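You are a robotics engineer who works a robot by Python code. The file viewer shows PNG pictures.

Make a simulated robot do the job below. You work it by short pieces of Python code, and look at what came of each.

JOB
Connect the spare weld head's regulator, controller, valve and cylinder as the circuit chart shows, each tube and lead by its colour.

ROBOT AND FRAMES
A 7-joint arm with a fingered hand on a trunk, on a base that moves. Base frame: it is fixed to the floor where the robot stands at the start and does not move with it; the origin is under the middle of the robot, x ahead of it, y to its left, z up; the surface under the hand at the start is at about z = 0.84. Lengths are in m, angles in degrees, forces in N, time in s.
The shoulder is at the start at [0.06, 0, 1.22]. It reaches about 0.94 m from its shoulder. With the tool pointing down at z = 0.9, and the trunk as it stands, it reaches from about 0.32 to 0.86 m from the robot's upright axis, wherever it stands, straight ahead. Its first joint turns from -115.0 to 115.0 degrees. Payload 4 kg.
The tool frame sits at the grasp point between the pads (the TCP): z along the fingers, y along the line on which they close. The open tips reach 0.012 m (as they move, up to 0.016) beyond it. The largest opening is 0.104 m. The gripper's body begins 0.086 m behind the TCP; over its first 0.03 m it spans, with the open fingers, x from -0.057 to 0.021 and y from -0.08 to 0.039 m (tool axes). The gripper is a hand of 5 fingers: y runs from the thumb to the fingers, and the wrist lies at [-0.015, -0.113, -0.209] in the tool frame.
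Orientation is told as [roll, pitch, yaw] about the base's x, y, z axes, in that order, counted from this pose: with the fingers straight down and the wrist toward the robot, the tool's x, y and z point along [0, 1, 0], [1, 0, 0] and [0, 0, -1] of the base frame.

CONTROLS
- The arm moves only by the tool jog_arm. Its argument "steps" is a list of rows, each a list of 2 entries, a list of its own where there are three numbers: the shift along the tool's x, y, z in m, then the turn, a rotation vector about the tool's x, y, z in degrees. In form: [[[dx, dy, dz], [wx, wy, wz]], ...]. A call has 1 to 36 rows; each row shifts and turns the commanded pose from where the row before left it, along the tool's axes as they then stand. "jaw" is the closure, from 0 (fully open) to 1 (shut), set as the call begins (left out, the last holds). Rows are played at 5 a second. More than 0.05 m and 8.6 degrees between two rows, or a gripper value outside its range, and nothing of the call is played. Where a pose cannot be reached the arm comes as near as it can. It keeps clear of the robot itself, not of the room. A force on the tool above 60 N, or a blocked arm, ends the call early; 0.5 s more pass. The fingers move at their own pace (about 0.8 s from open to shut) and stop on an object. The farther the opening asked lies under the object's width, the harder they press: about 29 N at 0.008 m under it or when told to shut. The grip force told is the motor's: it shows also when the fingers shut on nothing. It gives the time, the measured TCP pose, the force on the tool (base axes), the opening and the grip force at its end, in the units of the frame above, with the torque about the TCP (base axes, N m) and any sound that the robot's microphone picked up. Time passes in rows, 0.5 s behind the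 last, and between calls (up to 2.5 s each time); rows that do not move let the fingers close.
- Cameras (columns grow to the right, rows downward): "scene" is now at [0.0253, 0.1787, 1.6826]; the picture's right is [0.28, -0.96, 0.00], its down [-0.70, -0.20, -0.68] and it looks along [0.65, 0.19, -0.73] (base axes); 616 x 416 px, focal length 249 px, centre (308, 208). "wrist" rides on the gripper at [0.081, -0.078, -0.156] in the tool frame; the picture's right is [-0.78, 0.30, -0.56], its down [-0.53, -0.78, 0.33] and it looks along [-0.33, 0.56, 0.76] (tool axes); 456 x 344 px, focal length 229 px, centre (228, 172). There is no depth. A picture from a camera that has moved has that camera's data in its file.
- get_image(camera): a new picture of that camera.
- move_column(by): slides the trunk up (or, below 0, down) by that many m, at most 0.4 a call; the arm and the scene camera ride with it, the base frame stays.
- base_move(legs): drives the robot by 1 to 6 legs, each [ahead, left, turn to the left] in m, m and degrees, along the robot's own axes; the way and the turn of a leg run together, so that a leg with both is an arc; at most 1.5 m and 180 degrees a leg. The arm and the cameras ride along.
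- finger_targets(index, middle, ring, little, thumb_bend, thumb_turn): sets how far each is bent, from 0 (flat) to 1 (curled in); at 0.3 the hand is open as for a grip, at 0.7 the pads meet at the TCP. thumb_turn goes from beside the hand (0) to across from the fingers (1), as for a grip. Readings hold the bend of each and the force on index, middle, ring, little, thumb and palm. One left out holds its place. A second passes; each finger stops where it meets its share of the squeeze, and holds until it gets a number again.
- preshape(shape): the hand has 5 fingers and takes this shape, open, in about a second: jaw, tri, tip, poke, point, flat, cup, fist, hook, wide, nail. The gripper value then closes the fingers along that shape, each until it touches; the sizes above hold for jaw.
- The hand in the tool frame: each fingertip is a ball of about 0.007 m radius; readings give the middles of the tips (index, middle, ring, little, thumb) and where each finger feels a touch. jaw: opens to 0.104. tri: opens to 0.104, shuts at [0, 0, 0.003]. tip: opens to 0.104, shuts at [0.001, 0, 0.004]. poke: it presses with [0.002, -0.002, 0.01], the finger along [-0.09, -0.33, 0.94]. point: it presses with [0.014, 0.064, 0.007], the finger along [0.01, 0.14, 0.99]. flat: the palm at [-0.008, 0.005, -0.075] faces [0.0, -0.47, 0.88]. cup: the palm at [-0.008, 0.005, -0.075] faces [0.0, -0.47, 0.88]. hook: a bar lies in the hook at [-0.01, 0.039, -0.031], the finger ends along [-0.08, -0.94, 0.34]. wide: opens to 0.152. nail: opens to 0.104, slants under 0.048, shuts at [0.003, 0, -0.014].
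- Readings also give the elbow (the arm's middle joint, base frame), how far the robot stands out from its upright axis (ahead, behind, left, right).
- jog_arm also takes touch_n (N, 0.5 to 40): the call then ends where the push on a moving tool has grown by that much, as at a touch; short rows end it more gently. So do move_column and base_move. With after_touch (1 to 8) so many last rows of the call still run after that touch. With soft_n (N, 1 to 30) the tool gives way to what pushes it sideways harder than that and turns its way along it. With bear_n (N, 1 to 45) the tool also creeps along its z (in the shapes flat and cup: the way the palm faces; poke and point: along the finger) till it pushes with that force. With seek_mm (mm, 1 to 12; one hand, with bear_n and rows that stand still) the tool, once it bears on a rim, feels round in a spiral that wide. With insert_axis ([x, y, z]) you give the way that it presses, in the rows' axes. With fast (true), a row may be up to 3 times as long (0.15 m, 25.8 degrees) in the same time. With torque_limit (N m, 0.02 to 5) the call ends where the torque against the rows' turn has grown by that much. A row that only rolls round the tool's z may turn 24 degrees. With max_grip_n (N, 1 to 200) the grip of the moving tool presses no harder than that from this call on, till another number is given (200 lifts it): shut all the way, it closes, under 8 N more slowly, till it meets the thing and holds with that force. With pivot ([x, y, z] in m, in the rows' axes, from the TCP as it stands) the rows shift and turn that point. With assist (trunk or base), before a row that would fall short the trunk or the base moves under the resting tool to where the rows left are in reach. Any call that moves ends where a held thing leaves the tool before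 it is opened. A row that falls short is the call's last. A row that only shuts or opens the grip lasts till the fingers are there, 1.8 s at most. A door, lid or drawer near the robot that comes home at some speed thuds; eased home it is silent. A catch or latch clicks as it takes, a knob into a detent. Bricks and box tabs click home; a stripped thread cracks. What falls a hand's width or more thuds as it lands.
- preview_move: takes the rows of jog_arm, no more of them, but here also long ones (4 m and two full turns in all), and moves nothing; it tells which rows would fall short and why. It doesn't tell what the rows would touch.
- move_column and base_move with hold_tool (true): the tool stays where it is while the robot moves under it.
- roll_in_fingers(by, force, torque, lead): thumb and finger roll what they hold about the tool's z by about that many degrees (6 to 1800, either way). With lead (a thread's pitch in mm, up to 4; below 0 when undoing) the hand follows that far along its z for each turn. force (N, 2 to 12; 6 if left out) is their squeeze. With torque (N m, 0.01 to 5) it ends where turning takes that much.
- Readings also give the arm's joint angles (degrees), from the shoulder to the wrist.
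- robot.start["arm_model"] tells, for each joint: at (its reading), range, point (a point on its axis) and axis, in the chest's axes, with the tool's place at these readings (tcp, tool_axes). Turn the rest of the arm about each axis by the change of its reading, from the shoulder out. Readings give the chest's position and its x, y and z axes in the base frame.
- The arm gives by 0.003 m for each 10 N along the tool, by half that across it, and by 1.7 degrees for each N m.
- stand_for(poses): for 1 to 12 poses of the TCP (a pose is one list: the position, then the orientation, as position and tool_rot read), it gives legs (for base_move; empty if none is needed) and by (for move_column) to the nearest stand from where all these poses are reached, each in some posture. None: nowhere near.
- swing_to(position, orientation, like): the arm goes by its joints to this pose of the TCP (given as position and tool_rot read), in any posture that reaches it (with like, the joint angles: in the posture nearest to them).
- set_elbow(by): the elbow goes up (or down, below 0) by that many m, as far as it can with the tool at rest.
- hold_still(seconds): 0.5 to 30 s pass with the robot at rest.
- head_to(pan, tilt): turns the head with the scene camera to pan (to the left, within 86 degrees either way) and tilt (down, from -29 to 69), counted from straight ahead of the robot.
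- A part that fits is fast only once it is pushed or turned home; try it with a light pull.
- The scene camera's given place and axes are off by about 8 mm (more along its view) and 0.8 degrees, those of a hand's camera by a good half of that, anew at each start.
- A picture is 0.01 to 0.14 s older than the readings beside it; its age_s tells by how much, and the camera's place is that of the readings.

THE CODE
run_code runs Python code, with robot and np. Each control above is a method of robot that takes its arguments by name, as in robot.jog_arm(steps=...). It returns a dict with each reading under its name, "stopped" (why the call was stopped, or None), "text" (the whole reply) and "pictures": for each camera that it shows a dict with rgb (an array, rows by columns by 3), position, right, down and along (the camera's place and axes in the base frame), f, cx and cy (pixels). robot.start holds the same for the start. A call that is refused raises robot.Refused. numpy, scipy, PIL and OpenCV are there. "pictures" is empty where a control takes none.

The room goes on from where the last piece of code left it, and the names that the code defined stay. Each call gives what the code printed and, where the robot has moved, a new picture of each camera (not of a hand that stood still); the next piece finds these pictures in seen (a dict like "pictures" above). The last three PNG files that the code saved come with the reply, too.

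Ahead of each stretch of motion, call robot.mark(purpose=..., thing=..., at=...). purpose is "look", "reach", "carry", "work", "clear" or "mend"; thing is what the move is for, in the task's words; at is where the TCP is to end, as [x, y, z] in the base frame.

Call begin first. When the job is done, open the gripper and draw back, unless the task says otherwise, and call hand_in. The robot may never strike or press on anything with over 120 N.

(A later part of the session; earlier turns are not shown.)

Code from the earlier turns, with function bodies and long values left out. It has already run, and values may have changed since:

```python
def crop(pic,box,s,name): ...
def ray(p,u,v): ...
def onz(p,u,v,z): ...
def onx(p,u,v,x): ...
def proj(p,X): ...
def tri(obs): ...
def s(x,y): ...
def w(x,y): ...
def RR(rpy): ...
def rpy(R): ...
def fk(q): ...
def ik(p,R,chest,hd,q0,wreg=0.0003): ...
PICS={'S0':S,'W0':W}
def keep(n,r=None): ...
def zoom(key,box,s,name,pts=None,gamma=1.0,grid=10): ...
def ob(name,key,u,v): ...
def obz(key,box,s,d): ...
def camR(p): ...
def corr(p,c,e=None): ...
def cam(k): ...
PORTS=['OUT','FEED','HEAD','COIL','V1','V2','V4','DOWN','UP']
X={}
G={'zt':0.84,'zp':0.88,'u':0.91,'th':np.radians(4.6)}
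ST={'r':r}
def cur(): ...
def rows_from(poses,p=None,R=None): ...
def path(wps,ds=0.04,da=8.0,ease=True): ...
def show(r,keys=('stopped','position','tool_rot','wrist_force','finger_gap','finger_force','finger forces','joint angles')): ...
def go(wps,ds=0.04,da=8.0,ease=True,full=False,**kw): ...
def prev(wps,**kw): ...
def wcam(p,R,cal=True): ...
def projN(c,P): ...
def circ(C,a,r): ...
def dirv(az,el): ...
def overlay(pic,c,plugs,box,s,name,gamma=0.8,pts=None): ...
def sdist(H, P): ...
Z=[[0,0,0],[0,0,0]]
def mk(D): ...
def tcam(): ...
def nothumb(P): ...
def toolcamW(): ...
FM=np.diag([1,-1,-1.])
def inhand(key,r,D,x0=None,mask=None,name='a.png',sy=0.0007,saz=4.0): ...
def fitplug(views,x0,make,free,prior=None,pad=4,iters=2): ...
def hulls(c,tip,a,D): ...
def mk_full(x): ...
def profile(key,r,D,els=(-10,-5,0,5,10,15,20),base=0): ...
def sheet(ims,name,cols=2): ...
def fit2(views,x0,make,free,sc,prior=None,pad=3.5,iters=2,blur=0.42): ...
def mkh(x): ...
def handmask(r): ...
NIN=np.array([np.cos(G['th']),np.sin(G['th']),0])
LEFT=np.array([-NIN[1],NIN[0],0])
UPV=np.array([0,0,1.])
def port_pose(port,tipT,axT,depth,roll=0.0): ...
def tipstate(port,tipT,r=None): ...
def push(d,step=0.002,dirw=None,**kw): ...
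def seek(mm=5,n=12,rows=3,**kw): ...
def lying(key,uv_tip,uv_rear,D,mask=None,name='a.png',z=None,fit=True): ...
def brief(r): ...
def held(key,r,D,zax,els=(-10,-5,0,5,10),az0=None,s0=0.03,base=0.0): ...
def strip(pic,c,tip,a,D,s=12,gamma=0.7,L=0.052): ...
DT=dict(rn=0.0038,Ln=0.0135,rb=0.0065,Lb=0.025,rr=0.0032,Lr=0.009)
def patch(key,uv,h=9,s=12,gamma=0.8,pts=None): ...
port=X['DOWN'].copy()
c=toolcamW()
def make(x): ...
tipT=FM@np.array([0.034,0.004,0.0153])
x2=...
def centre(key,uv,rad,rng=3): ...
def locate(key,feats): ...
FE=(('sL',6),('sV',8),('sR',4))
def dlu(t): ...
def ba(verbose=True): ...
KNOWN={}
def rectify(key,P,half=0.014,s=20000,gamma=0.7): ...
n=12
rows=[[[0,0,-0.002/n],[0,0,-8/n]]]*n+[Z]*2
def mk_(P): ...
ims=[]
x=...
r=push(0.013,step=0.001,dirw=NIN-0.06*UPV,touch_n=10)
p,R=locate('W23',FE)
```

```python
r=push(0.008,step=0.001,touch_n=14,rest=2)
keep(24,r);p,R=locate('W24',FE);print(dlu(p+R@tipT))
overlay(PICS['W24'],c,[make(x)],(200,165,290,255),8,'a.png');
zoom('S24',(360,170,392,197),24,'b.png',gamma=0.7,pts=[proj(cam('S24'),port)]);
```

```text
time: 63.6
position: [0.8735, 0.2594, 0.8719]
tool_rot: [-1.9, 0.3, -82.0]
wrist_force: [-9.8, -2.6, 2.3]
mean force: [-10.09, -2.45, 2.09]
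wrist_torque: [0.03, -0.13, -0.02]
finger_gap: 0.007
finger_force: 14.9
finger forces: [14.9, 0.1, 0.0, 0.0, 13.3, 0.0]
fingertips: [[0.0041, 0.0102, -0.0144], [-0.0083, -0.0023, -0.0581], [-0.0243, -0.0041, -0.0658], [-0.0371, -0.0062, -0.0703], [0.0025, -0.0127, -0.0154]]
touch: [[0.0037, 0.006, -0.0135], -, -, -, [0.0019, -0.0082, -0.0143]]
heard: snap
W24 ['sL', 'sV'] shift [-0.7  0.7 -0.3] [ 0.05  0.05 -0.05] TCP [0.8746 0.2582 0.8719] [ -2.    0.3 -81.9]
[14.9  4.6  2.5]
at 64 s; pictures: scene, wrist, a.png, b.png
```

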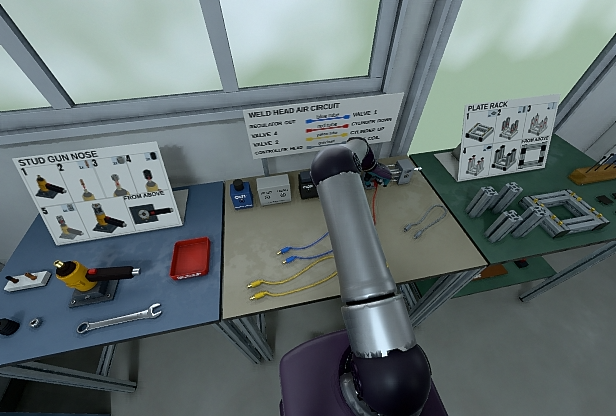

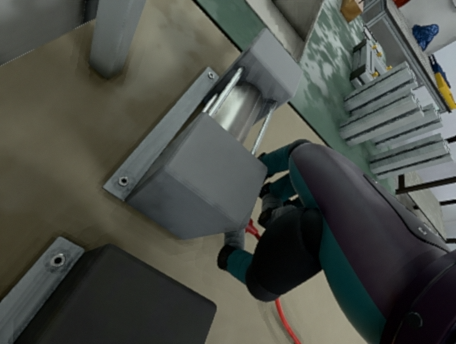

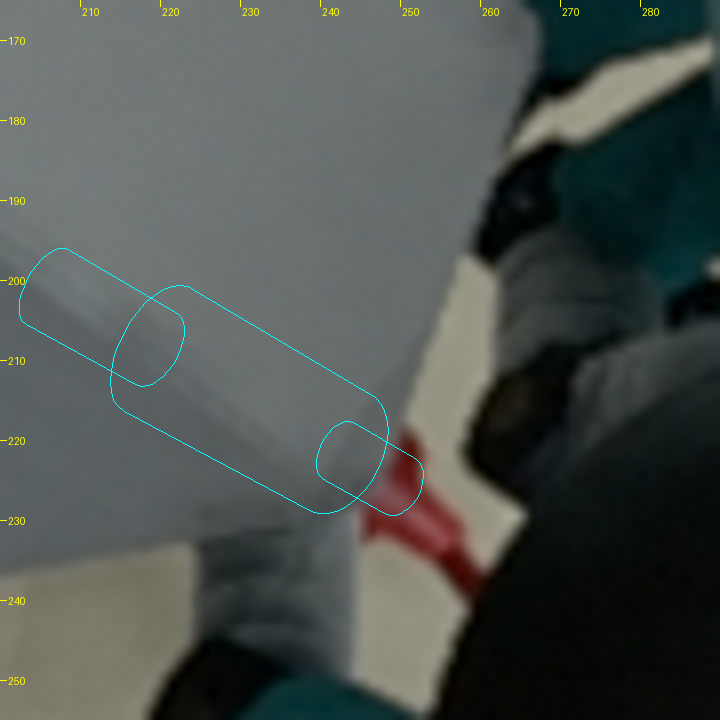

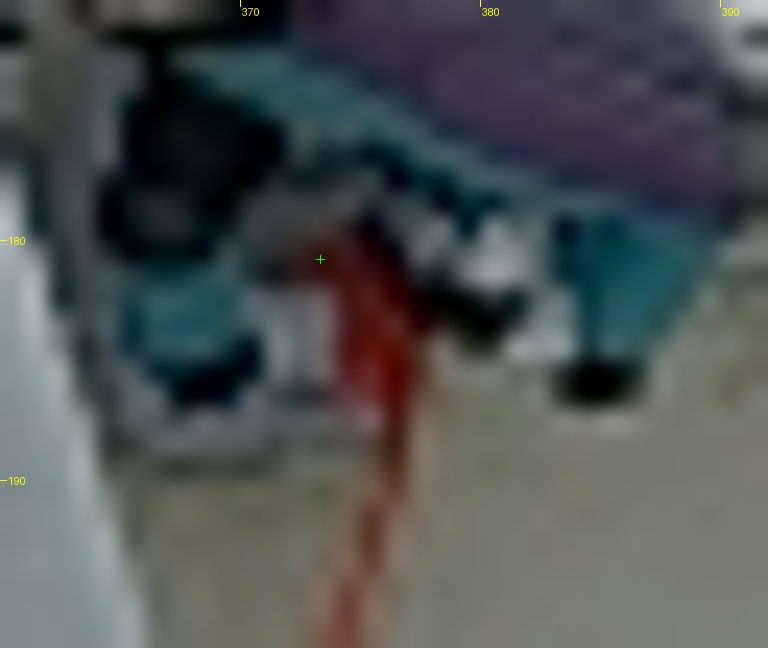

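```python
p24,R24=p,R
robot.mark(purpose="work",thing="light pull on the red plug in cylinder DOWN",at=[0.871,0.258,0.872])
r=push(-0.005,step=0.00125,rest=2)
keep(25,r);p,R=locate('W25',FE);print(dlu(p+R@tipT))
def mk_(P): return (np.hypot(P[:,0]-234,P[:,1]-232)>11.5)&(P[:,0]>249-(P[:,1]-218)*0.4)&(P[:,0]<258)
for k in('W24','W25'):
    pp,RRk=locate(k,FE);ft=FM@(np.array(r['fingertips'][0])+r['fingertips'][4])/2
    def mkw(x): return port+NIN*x[0]+LEFT*x[1]+UPV*x[2],NIN,DT
    xx,cst=fitplug([(PICS[k],cam(k),mk_)],[0.013,0,0.0,0,0],mkw,[0,1]);print(k,xx[:3],cst)
overlay(PICS['W25'],cam('W25'),[mkw(xx)],(200,165,290,255),8,'a.png');
```

```text
time: 64.9
position: [0.8725, 0.2586, 0.8717]
tool_rot: [-1.8, 0.3, -81.7]
wrist_force: [-1.4, -2.3, 1.3]
mean force: [-1.22, -2.79, 1.12]
wrist_torque: [0.04, -0.04, -0.03]
finger_gap: 0.007
finger_force: 14.6
finger forces: [14.8, 0.0, 0.1, 0.0, 12.5, 0.2]
fingertips: [[0.0052, 0.0096, -0.0148], [-0.0083, -0.0023, -0.0581], [-0.0243, -0.0041, -0.0658], [-0.0371, -0.0062, -0.0703], [0.0039, -0.0136, -0.0154]]
touch: [[0.0054, 0.006, -0.013], -, -, -, [0.0031, -0.0079, -0.014]]
W25 ['sL', 'sV'] shift [-0.4 -0.9 -0.4] [-0.05  0.03 -0.04] TCP [0.873  0.2588 0.8724] [ -1.9   0.2 -81.8]
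[13.4  5.3  2.9]
W24 ['sL', 'sV'] shift [-0.7  0.7 -0.3] [ 0.05  0.05 -0.05] TCP [0.8746 0.2582 0.8719] [ -2.    0.3 -81.9]
W24 [ 0.0101 -0.0007  0.    ] 561.2623051815855
W25 ['sL', 'sV'] shift [-0.4 -0.9 -0.4] [-0.05  0.03 -0.04] TCP [0.873  0.2588 0.8724] [ -1.9   0.2 -81.8]
W25 [0.01   0.0001 0.    ] 353.43203467049375
at 65 s; pictures: scene, wrist, a.png
```

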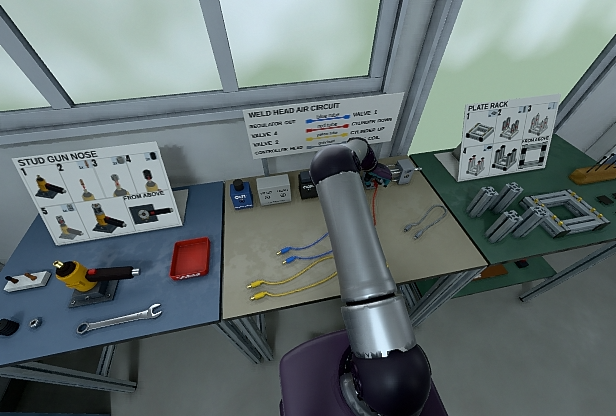

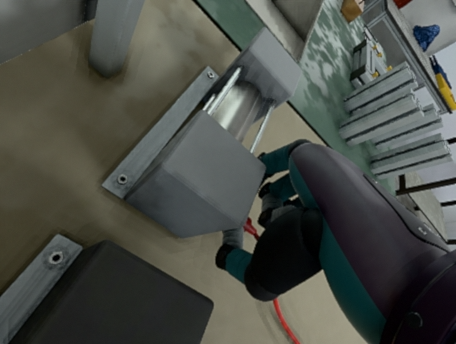

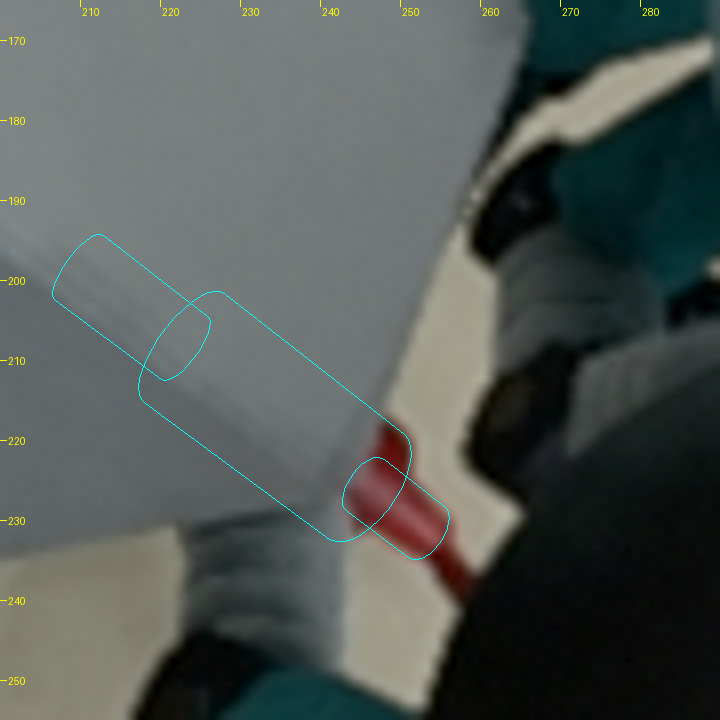

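```python
r=push(-0.003,step=0.001,rest=2)
keep(26,r);p,R=locate('W26',FE);print(dlu(p+R@tipT))
xx,cst=fitplug([(PICS['W26'],cam('W26'),lambda P:(np.hypot(P[:,0]-232,P[:,1]-232)>11.5)&(P[:,0]>247-(P[:,1]-218)*0.4)&(P[:,0]<256))],[0.011,0,0.0,0,0],mkw,[0,1]);print(xx[:3],cst)
overlay(PICS['W26'],cam('W26'),[mkw(xx)],(200,165,290,255),8,'a.png');
```

```text
time: 66.0
position: [0.8715, 0.2588, 0.8724]
tool_rot: [-1.8, 0.3, -81.7]
wrist_force: [2.4, -2.6, 0.7]
mean force: [3.04, -2.99, 0.89]
wrist_torque: [0.04, 0.03, -0.02]
finger_gap: 0.007
finger_force: 15.0
finger forces: [15.3, 0.1, 0.0, 0.0, 12.4, 0.0]
fingertips: [[0.0052, 0.0096, -0.0148], [-0.0083, -0.0023, -0.0581], [-0.0243, -0.0041, -0.0658], [-0.0371, -0.0062, -0.0703], [0.0049, -0.0131, -0.0146]]
touch: [[0.0049, 0.006, -0.0123], -, -, -, [0.0048, -0.0078, -0.0134]]
W26 ['sL', 'sV'] shift [ 0.5 -0.7  0. ] [-0.05 -0.03  0.02] TCP [0.8721 0.259  0.872 ] [ -1.8   0.3 -81.8]
[12.5  5.6  2.7]
[0.0103 0.0005 0.    ] 427.6304480165493
at 66 s; pictures: scene, wrist, a.png
```

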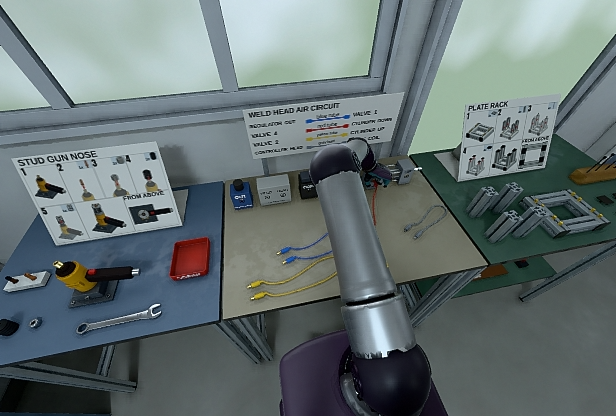

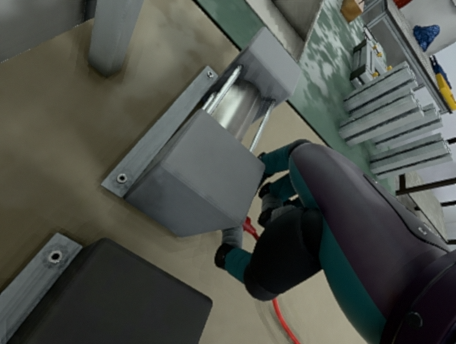

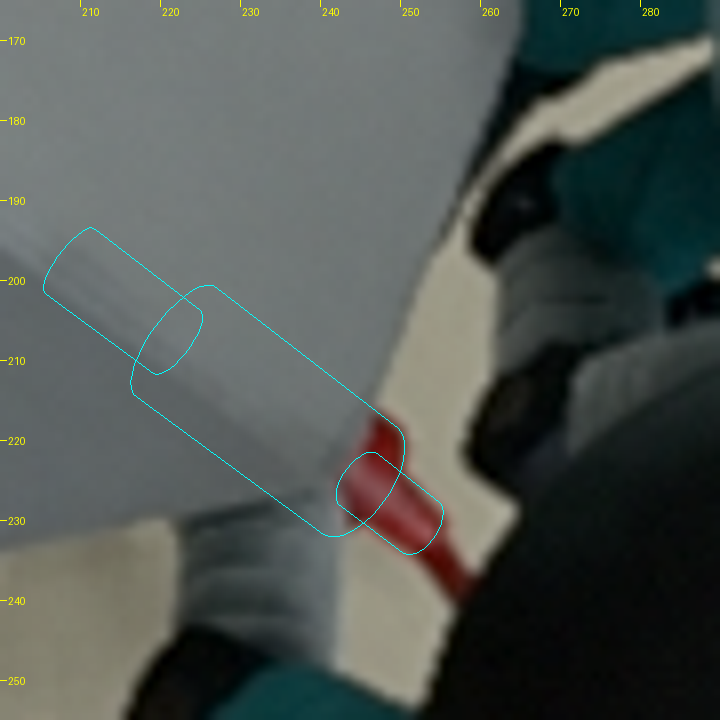

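```python
robot.mark(purpose="clear",thing="red plug in cylinder DOWN",at=[0.85,0.258,0.92])
r=robot.jog_arm(steps=[Z],jaw=0.74);ST['r']=r;show(r)
p,R=cur()
r=go([(p+[-0.002,0,0.02],R),([0.83,0.28,0.925],[0,0,-78])],ds=0.02,da=5)
keep(27,r)
robot.mark(purpose="reach",thing="red tube's second plug",at=[0.84,0.45,0.835])
r=go([([0.77,0.40,0.93],[0,0,-62])],ds=0.04)
keep(28,r)
sheet([zoom('W27',(100,100,300,300),4,None,gamma=0.7)],'a.png')
zoom('W28',(0,0,300,344),4,'b.png',gamma=0.7,pts=[proj(cam('W28'),X[n]) for n in PORTS]);
```

```text
stopped: None | position: [0.8714, 0.2593, 0.8727] | tool_rot: [-1.9, 0.3, -81.8] | wrist_force: [-0.3, -0.2, -0.4] | finger_gap: 0.0285 | finger_force: 0.1 | finger forces: [0.0, 0.0, 0.1, 0.0, 0.1, 0.1] | joint angles: [-0.8, 68.1, -33.4, 59.1, -6.8, 48.2, 79.1]
5 rows stopped: None | position: [0.8285, 0.2787, 0.9219] | tool_rot: [0.3, 0.0, -77.7] | wrist_force: [-0.4, -0.6, -0.2] | finger_gap: 0.0284 | finger_force: 0.0 | finger forces: [0.0, 0.1, 0.0, 0.1, 0.0, 0.1] | joint angles: [-7.0, 55.4, -35.7, 77.3, -9.2, 39.4, 77.1]
5 rows stopped: None | position: [0.7694, 0.3994, 0.9317] | tool_rot: [-0.1, -0.2, -62.3] | wrist_force: [-0.4, -0.4, -0.8] | finger_gap: 0.0284 | finger_force: 0.0 | finger forces: [0.1, 0.0, 0.0, 0.1, 0.0, 0.0] | joint angles: [-26.2, 44.6, -39.5, 99.0, -15.2, 28.3, 78.9]
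at 71 s; pictures: scene, wrist, a.png, b.png
```

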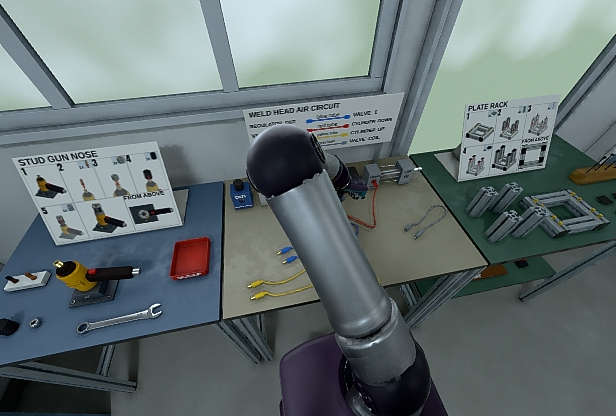

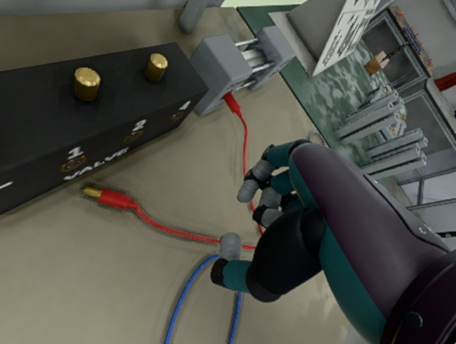

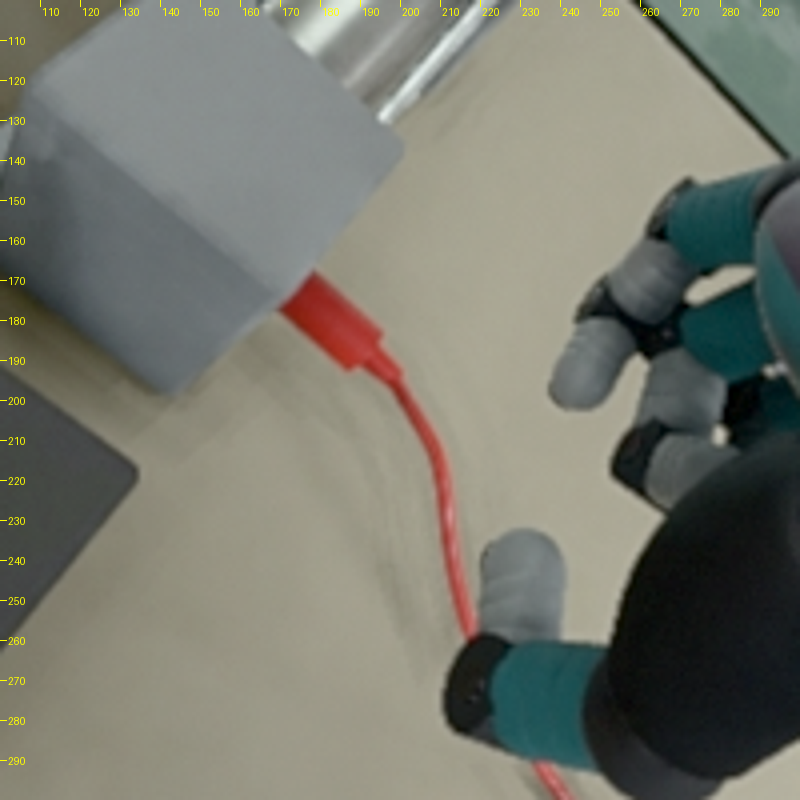

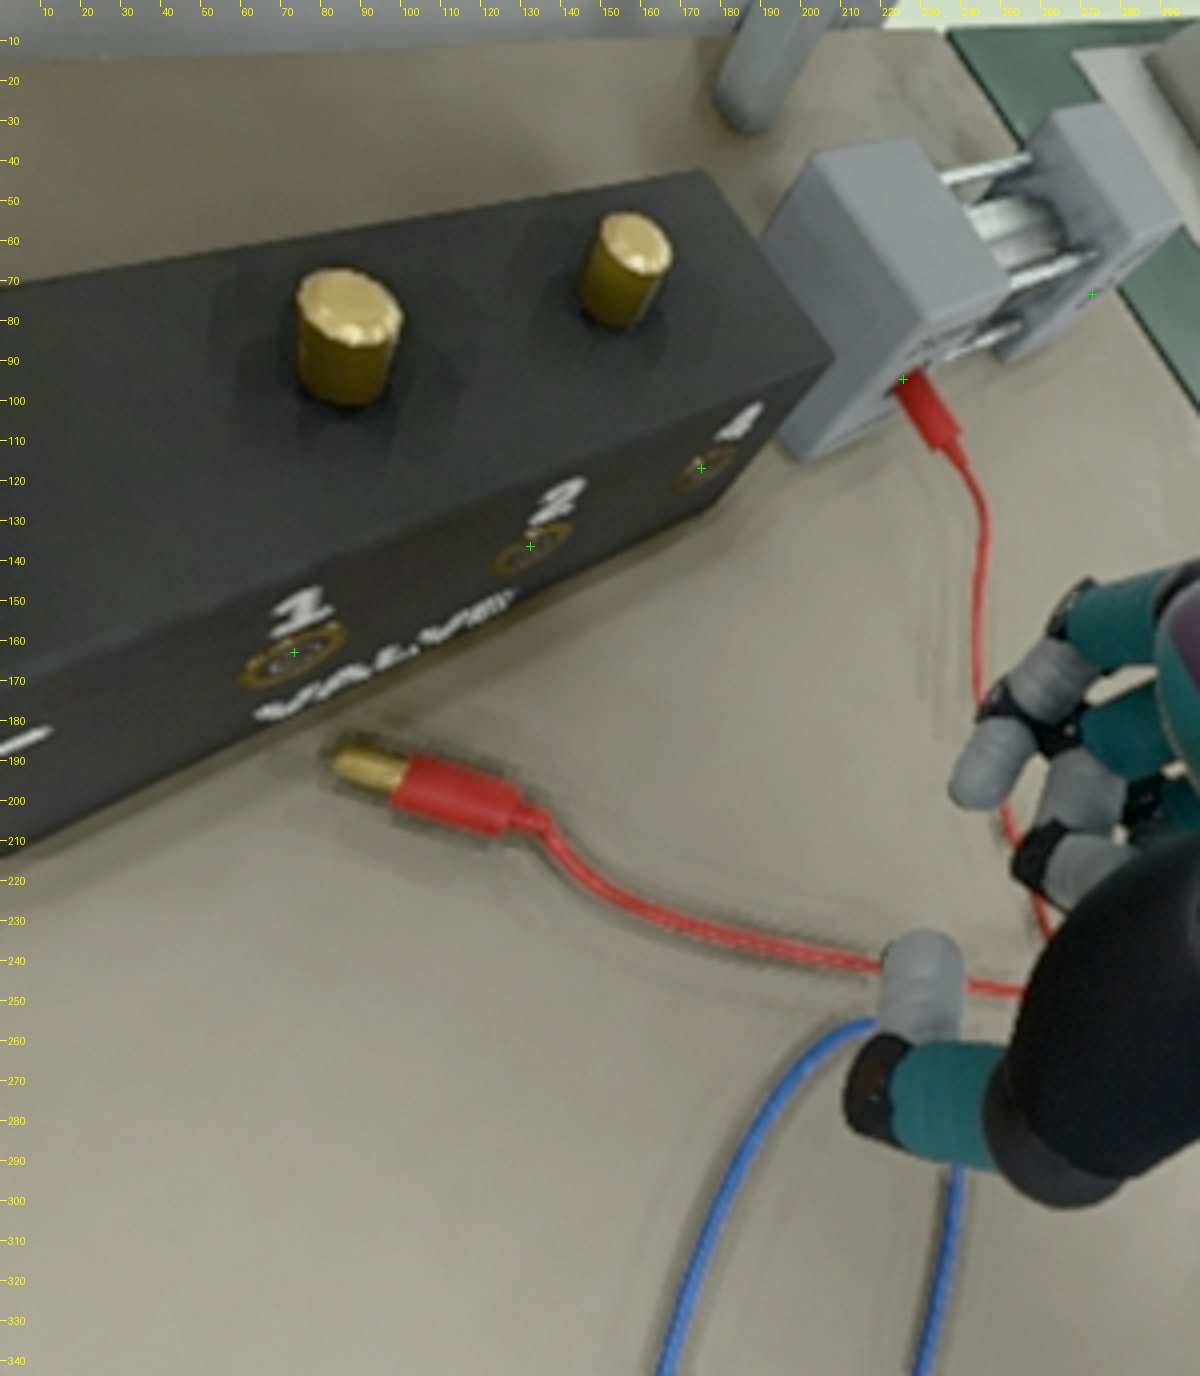

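```python
G['zt']=0.8402
xl=lying('W28',(83,190),(137,206),DT)
g=xl[:3]-dirv(xl[3],0)*0.0355
print(g,'to face',(g-X['V1'])@NIN,(xl[:3]-X['V1'])@NIN)
zoom('W28',(50,100,195,185),9,'b.png',gamma=0.6);
zoom('W28',(205,75,255,125),16,'c.png',gamma=0.7);
```

```text
clicked [ 0.8642  0.4641  0.847  40.4231  0.    ] len 0.0505
fit [ 0.8634  0.4625  0.847  39.1778  0.    ] 214
[0.8359 0.4401 0.847 ] to face -0.04510780245796205 -0.016110003999059964
at 71 s; pictures: a.png, b.png, c.png
```

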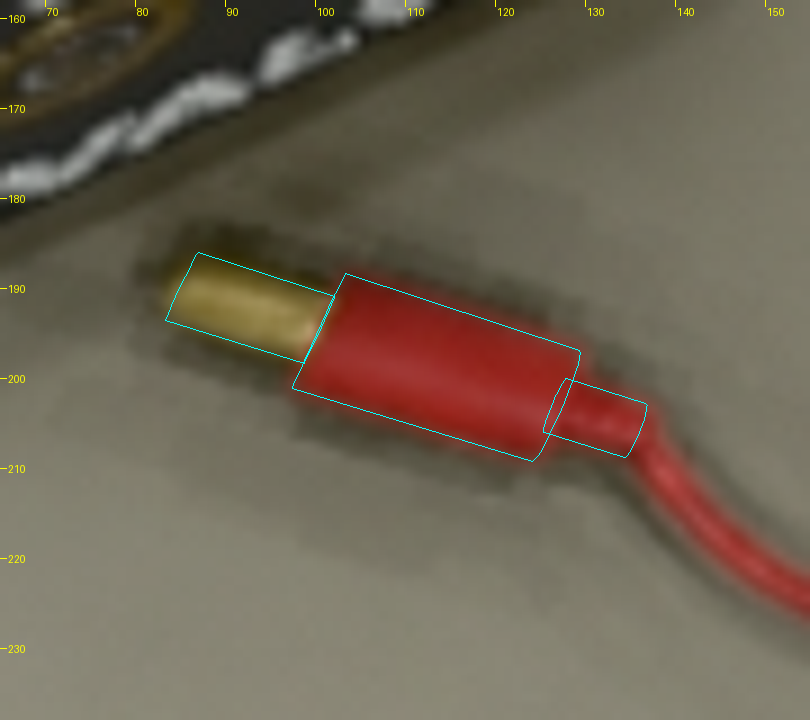

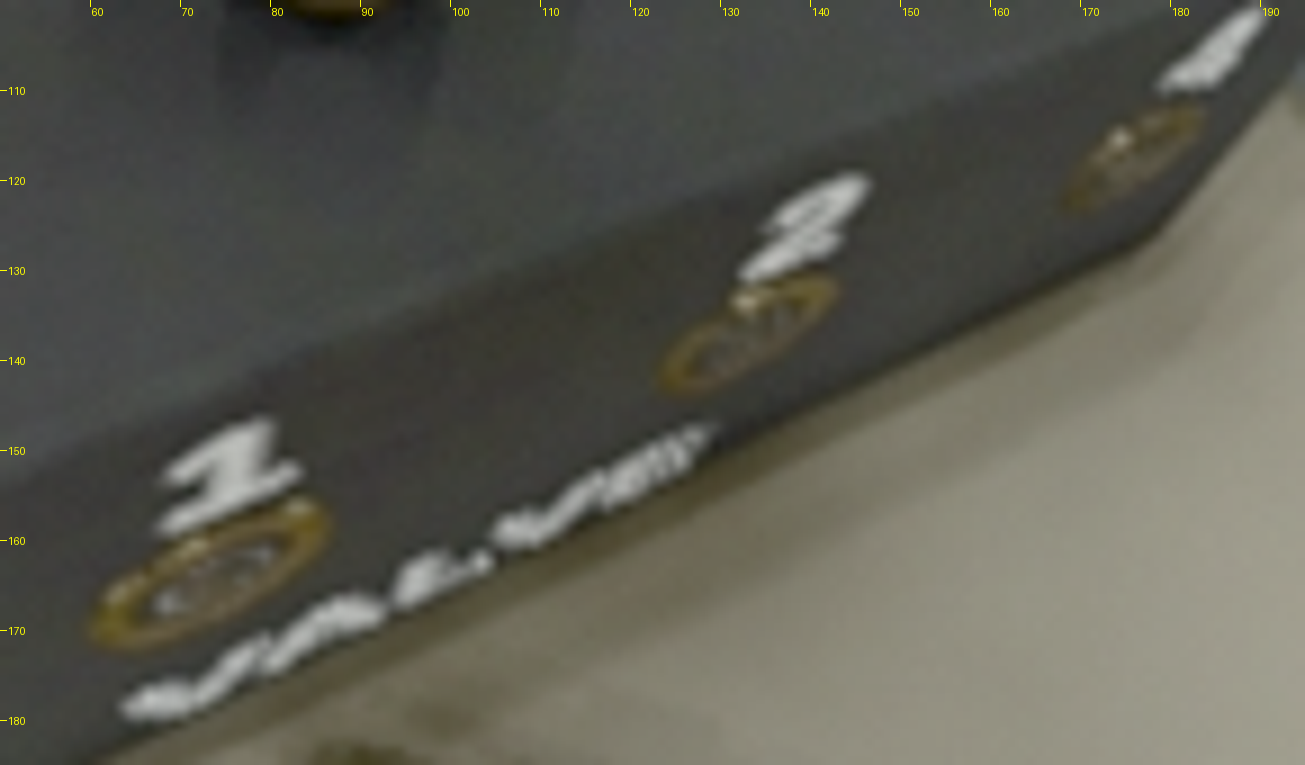

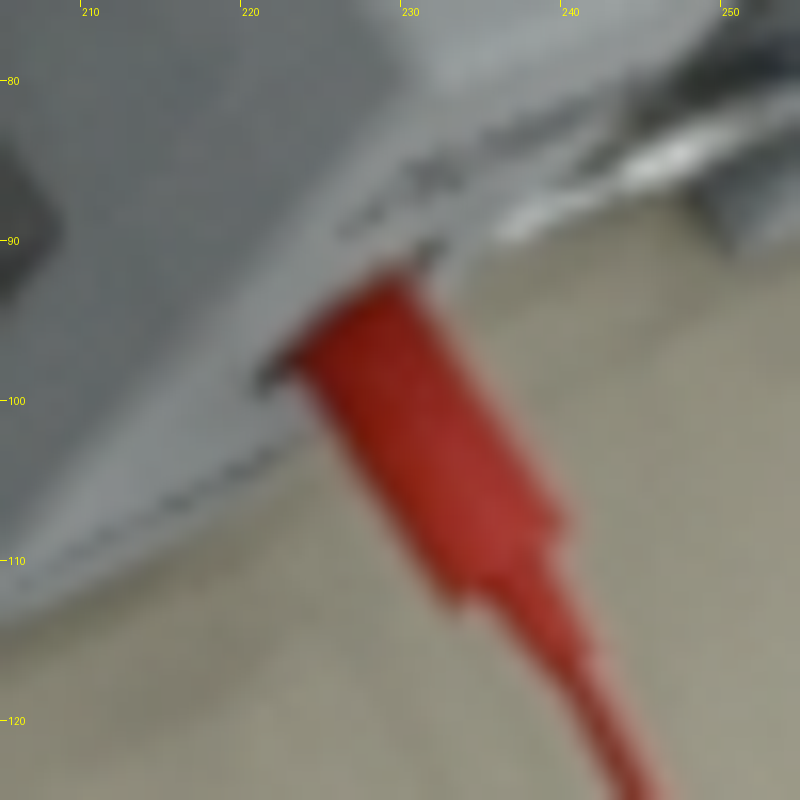

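```python
obz('W28',(50,100),9,dict(V1=(210,577),V2=(748,336),V4=(1132,160)))
obz('W28',(0,0),4,dict(br1=(349,307),br2=(635,243)))
KNOWN['DOWN']=(np.array([0.8925,0.2612,0.885]),np.array([0.0007,0.0006,0.0005]));TOUCH={}
ba(PORTS+['br1','br2','sV','sL'])
xl=lying('W28',(83,190),(137,206),DT)
def grasp_pose(xl,s=0.0315,dyaw=0):
    yaw=xl[3]-90+dyaw;R=RR([0,0,yaw]);g=xl[:3]-dirv(xl[3],0)*s-R@np.array([0.003,-0.0005,0]);return g,yaw
g,yw=grasp_pose(xl,dyaw=-10);print(g,yw)
r=go([([g[0]-0.02,g[1]-0.012,0.885],[0,0,yw]),([g[0],g[1],0.852],[0,0,yw])],ds=0.025)
keep(29,r)
overlay(PICS['W29'],cam('W29'),[mk(DT)(xl)],(170,130,320,290),6,'a.png');
```

```text
cost 36.2 W [-3.4085 -6.3658 -3.8681] [ 0.1463 -0.1199 -0.4829] sd [0.6567 0.7048 0.8888]
[0.8846 0.9083 0.067 ] 3.8400332509073922 sd [0.0006 0.001  0.0025] tool [array([ 1.2, -0.5]), array([ 0.5, -0.6]), array([ 0.4, -0.5]), array([ 0.2, -0.4]), array([ 0.5, -0. ])]
OUT [0.8582 0.7793 0.8847] [1.1 1.  0.7] W1[-0.2 -0.1] S1[0.4 0.1] S0[-0.1  0.3] W2[0.1 0.1]
FEED [0.8642 0.6843 0.8843] [1.  0.9 0.7] W1[ 0.1 -0.1] S0[-0.7 -0. ] W2[ 0.1 -0.1]
HEAD [0.8683 0.6244 0.8846] [0.9 0.9 0.7] W1[-0.1 -0.2] S1[ 0.5 -0.1] S0[0.5 0.2] W2[-0.  -0.1]
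COIL [0.8751 0.5265 0.8845] [0.7 0.7 0.7] W1[0.1 0.3] W0[-0.3  0.1] W3[-0.  -0.2]
V1 [0.8793 0.4663 0.8844] [0.6 0.6 0.7] W1[0.4 0.2] S1[-0.4 -0.1] W0[-0.1 -0.3] S0[ 0.4 -0.2] W3[-0.1  0.2] W28[ 0.1 -0.1]
V2 [0.8827 0.4111 0.8848] [0.6 0.7 0.7] S1[-0.6  0. ] W0[0.  0.3] S0[ 0.1 -0.3] W3[0.1 0.1] W28[-0.1 -0.1]
V4 [0.8867 0.3556 0.8846] [0.6 0.7 0.7] S1[ 0.2 -0. ] W0[-0.1  0.1] S0[-0.6 -0.1] W3[0.1 0.1] W28[-0.  -0.1]
DOWN [0.8927 0.2616 0.8845] [0.6 0.5 0.5] S1[-0.2  0.1] W0[-0.  -0.3] W3[ 0.2 -0.7] W8[0.1 0.1] S3[0.1 0. ] S4[ 0.1 -0.2]
UP [0.9021 0.1212 0.8846] [0.9 1.  0.7] W0[-0.   0.2] W3[0.1 0.1] W8[-0.1 -0.1] S3[-0.1 -0. ] S4[-0.1  0.1]
br1 [0.9107 0.444  0.9454] [1.2 1.1 1.6] W3[0.  0.1] W28[-0.  -0.1]
br2 [0.9149 0.384  0.9451] [0.8 0.9 0.9] W3[-0.1  0. ] W0[ 0.6 -0.4] W28[0.  0.2]
sL [0.9597 0.2797 0.8516] [0.7 1.1 3.2] W9[ 0. -0.] W10[-0.2  0.1] W11[-0.  -0.1] W13[0.  0.1] W14[ 0.1 -0.1] W15[ 0. -0.]
sV [0.9556 0.3422 0.8501] [0.6 0.6 2.9] W9[-0.   0.1] W10[ 0.  -0.1] W11[0.1 0.1] W13[-0.  -0.1] W14[-0. -0.]
clicked [ 0.8651  0.4637  0.847  40.3746  0.    ] len 0.0506
fit [ 0.8643  0.4621  0.847  39.131   0.    ] 220
[0.8375 0.4403 0.847 ] -60.86903208768328
6 rows stopped: None | position: [0.8367, 0.4434, 0.853] | tool_rot: [-0.1, 0.2, -60.8] | wrist_force: [0.6, -0.5, -0.2] | finger_gap: 0.0284 | finger_force: 0.0 | finger forces: [0.0, 0.1, 0.0, 0.0, 0.0, 0.1] | joint angles: [-23.5, 60.5, -34.4, 82.8, -11.0, 30.1, 82.1]
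at 73 s; pictures: scene, wrist, a.png
```

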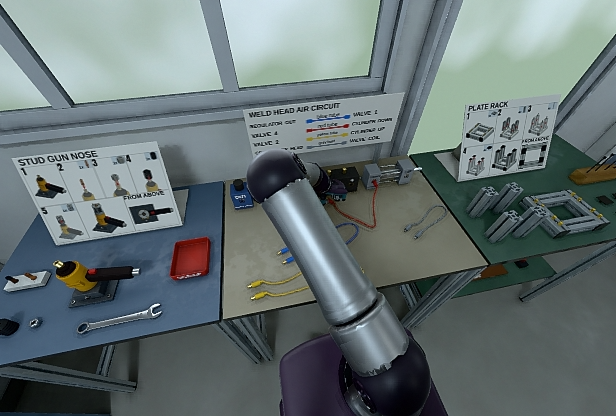

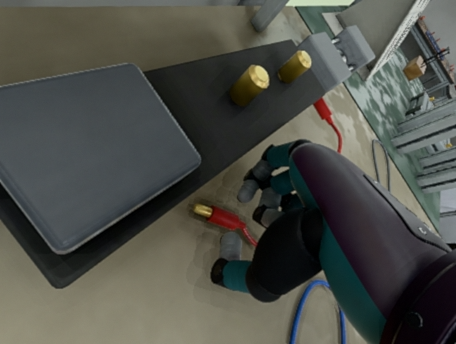

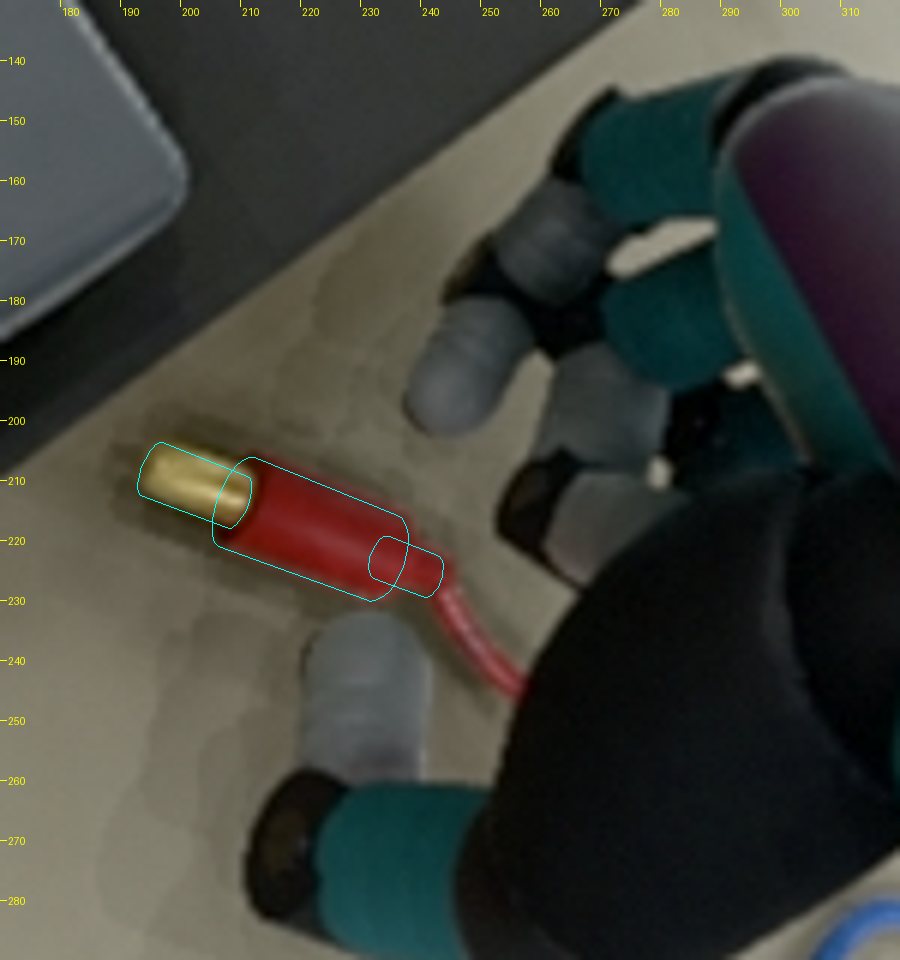

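```python
def descend(g,ztouch=0.8328):
    p,R=cur();e=R.T@(np.r_[g[:2],ztouch+0.004]-p);n=max(2,int(np.ceil(np.linalg.norm(e)/0.006)))
    k=max(1,n-1)
    rows=[[[float(e[0])/k*(i<k),float(e[1])/k*(i<k),float(e[2])/n],[0,0,0]] for i in range(n)]+[[[0,0,0.002],[0,0,0]]]*6
    return brief(robot.jog_arm(steps=rows,touch_n=3))
r=descend(g);print('off',(np.array(r['position'])-g)[:2])
keep(30,r)
overlay(PICS['W30'],cam('W30'),[mk(DT)(xl)],(170,130,320,290),6,'a.png');
if abs(r['position'][2]-0.8328)<0.002:
    r=brief(robot.jog_arm(steps=[Z]*2,jaw=1.0,max_grip_n=6,bear_n=3))
    keep(31,r);zoom('W31',(170,130,320,290),6,'b.png',gamma=0.8)
```

```text
time: 75.1
position: [0.8378, 0.4391, 0.8333]
tool_rot: [0.0, 0.1, -60.7]
wrist_force: [0.4, 0.3, 2.2]
wrist_torque: [-0.02, -0.02, 0.0]
finger_gap: 0.0276
finger_force: 0.1
finger forces: [2.0, 0.0, 0.0, 0.0, 0.0, 0.0]
fingertips: [[0.0014, 0.0208, -0.0137], [-0.009, -0.0036, -0.0473], [-0.0252, -0.0067, -0.0548], [-0.0358, -0.0088, -0.0623], [0.0032, -0.0226, -0.0148]]
touch: [[0.0057, 0.0173, -0.0072], -, -, -, -]
stopped in row 7: the force on the tool changed by as much as was asked; the commanded pose now lies on the row's line, as far along as the tool got
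off [ 0.0003 -0.0012]
time: 77.3
position: [0.8381, 0.4396, 0.8333]
tool_rot: [0.1, 0.2, -60.7]
wrist_force: [-0.9, 1.0, 3.7]
mean force: [-0.63, 0.52, 2.98]
wrist_torque: [-0.02, -0.07, 0.03]
finger_gap: 0.0087
finger_force: 5.3
finger forces: [11.0, 0.1, 0.0, 0.0, 7.8, 0.0]
fingertips: [[0.005, 0.0081, -0.0135], [-0.0094, -0.0028, -0.054], [-0.0246, -0.0061, -0.0617], [-0.0364, -0.0071, -0.0682], [0.0027, -0.0157, -0.015]]
touch: [[0.0038, 0.0069, -0.012], -, -, -, [0.0039, -0.0112, -0.0151]]
at 77 s; pictures: scene, wrist, a.png, b.png
```

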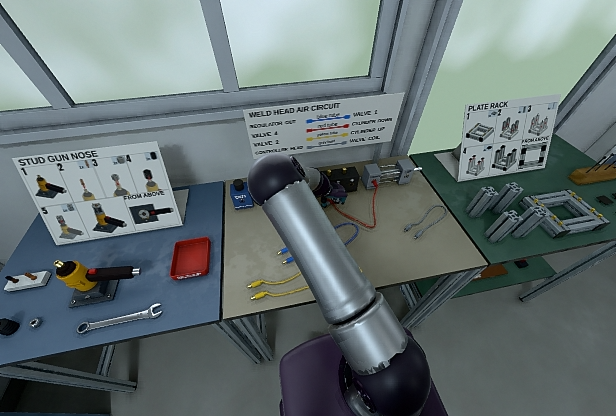

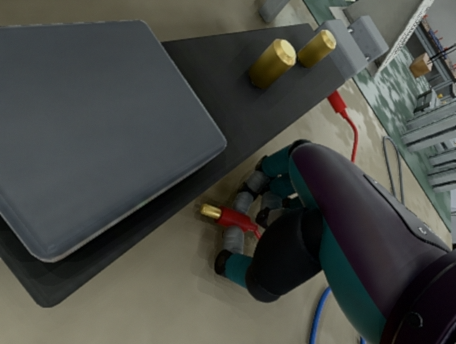

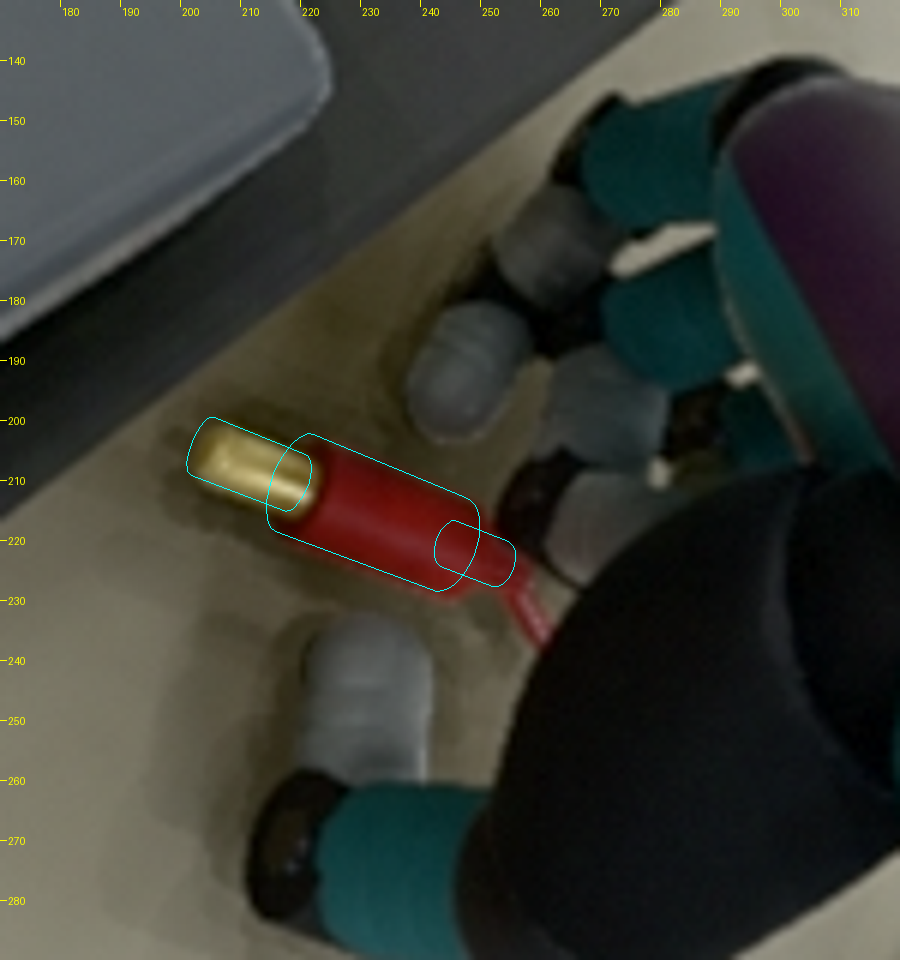

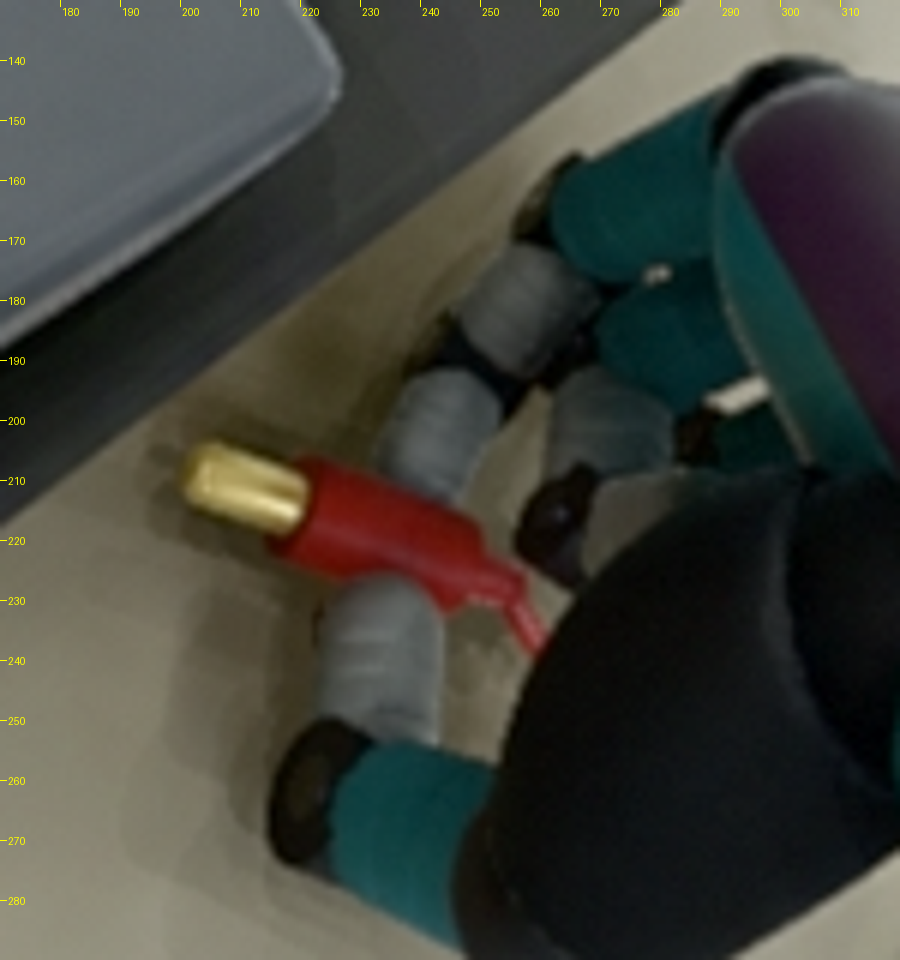

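```python
NIN=np.array([np.cos(G['th']),np.sin(G['th']),0]);LEFT=np.array([-NIN[1],NIN[0],0])
port=X['V4'].copy();port[2]=0.885
tipT=FM@np.array([0.035,0.003,0.014]);axT=FM@dirv(2,0)
p1,R1=port_pose(port,tipT,axT,-0.028)
robot.mark(purpose="carry",thing="red tube's second plug to valve port 4",at=[float(a) for a in p1])
p,R=cur()
pre=rows_from([(p+[0,0,0.008],R),(p+[0,0,0.016],R)])
ST['r']=dict(ST['r'],position=p+[0,0,0.016])
rows=pre+rows_from(path([([0.825,0.42,0.878],[0,0,-70]),(p1,R1)],ds=0.02,da=6))+[Z]*4
r=brief(robot.jog_arm(steps=rows,max_grip_n=12));tipstate(port,tipT)
keep(32,r)
o=held('W32',r,DT,0.014,els=(-4,0,4,8))
sheet([strip(PICS['W32'],toolcamW(),*o[e],DT,s=10) for e in o],'a.png')
```

```text
time: 80.2
position: [0.8242, 0.3487, 0.8691]
tool_rot: [0.0, 0.1, -88.0]
wrist_force: [0.6, 0.3, 0.4]
mean force: [0.01, 0.27, -0.16]
wrist_torque: [-0.01, -0.04, 0.02]
finger_gap: 0.0061
finger_force: 11.7
finger forces: [13.5, 0.0, 0.0, 0.1, 13.5, 0.0]
fingertips: [[0.0073, 0.0092, -0.0133], [-0.0091, -0.0025, -0.0585], [-0.0251, -0.0037, -0.0644], [-0.0378, -0.0057, -0.0702], [0.0041, -0.0137, -0.0147]]
touch: [[0.0059, 0.005, -0.0133], -, -, -, [0.005, -0.0084, -0.0153]]
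tip depth/left/up mm [-27.7  -0.8  -1.9] force in/left/up [ 0.   0.3 -0.2]
mid [0.0057 0.0023 0.014 ] az of pinch 8.0 touch [[0.0059, 0.005, -0.0133], None, None, None, [0.005, -0.0084, -0.0153]]
[ 0.0284  0.0025  0.014  11.3796 -4.    ] [0.0335 0.0081 0.012 ] 390
[ 0.029   0.0025  0.014  12.9209  0.    ] [0.034 0.009 0.014] 359
[ 0.0297  0.0025  0.014  14.1429  4.    ] [0.0345 0.0098 0.0161] 350
[ 0.0305  0.0025  0.014  15.6489  8.    ] [0.0348 0.0106 0.0182] 380
at 80 s; pictures: scene, wrist, a.png
```

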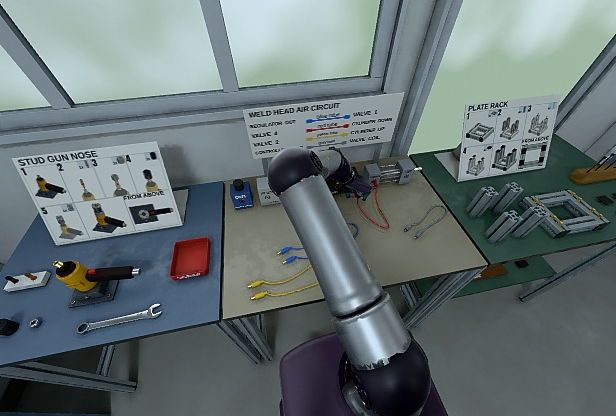

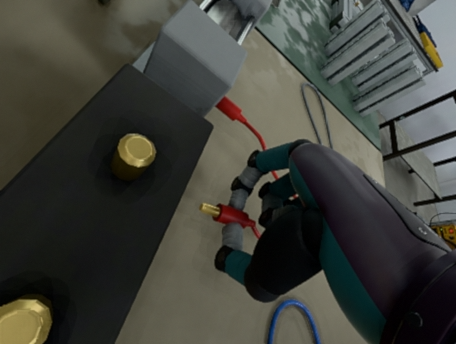

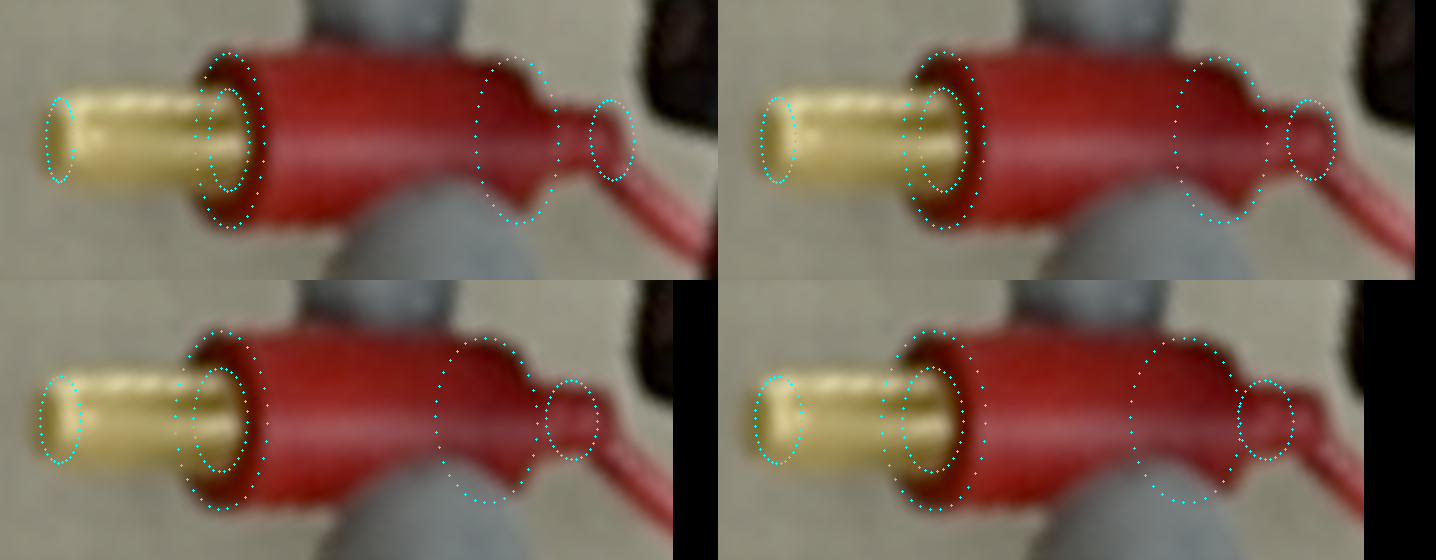

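```python
r=brief(robot.hold_still(seconds=1.5))
keep(33)
o=held('W33',r,DT,0.014,els=(1,))
overlay(PICS['W33'],toolcamW(),[(*o[1],DT)],(190,170,280,260),8,'a.png');
```

```text
time: 81.7
position: [0.8242, 0.3488, 0.869]
tool_rot: [0.0, 0.1, -88.0]
wrist_force: [-0.2, 0.2, -0.2]
mean force: [0.01, 0.07, -0.15]
wrist_torque: [0.0, 0.01, 0.01]
finger_gap: 0.0064
finger_force: 12.1
finger forces: [14.2, 0.0, 0.1, 0.1, 14.3, 0.0]
fingertips: [[0.0063, 0.0088, -0.0125], [-0.0091, -0.0025, -0.0585], [-0.0251, -0.0037, -0.0644], [-0.0378, -0.0057, -0.0702], [0.0049, -0.0141, -0.0149]]
touch: [[0.0059, 0.0052, -0.0141], -, -, -, [0.006, -0.0095, -0.0151]]
mid [0.0056 0.0026 0.0137] az of pinch 3.5 touch [[0.0059, 0.0052, -0.0141], None, None, None, [0.006, -0.0095, -0.0151]]
[0.0296 0.0024 0.014  9.0021 1.    ] [0.0348 0.0071 0.0145] 359
at 82 s; pictures: scene, wrist, a.png
```

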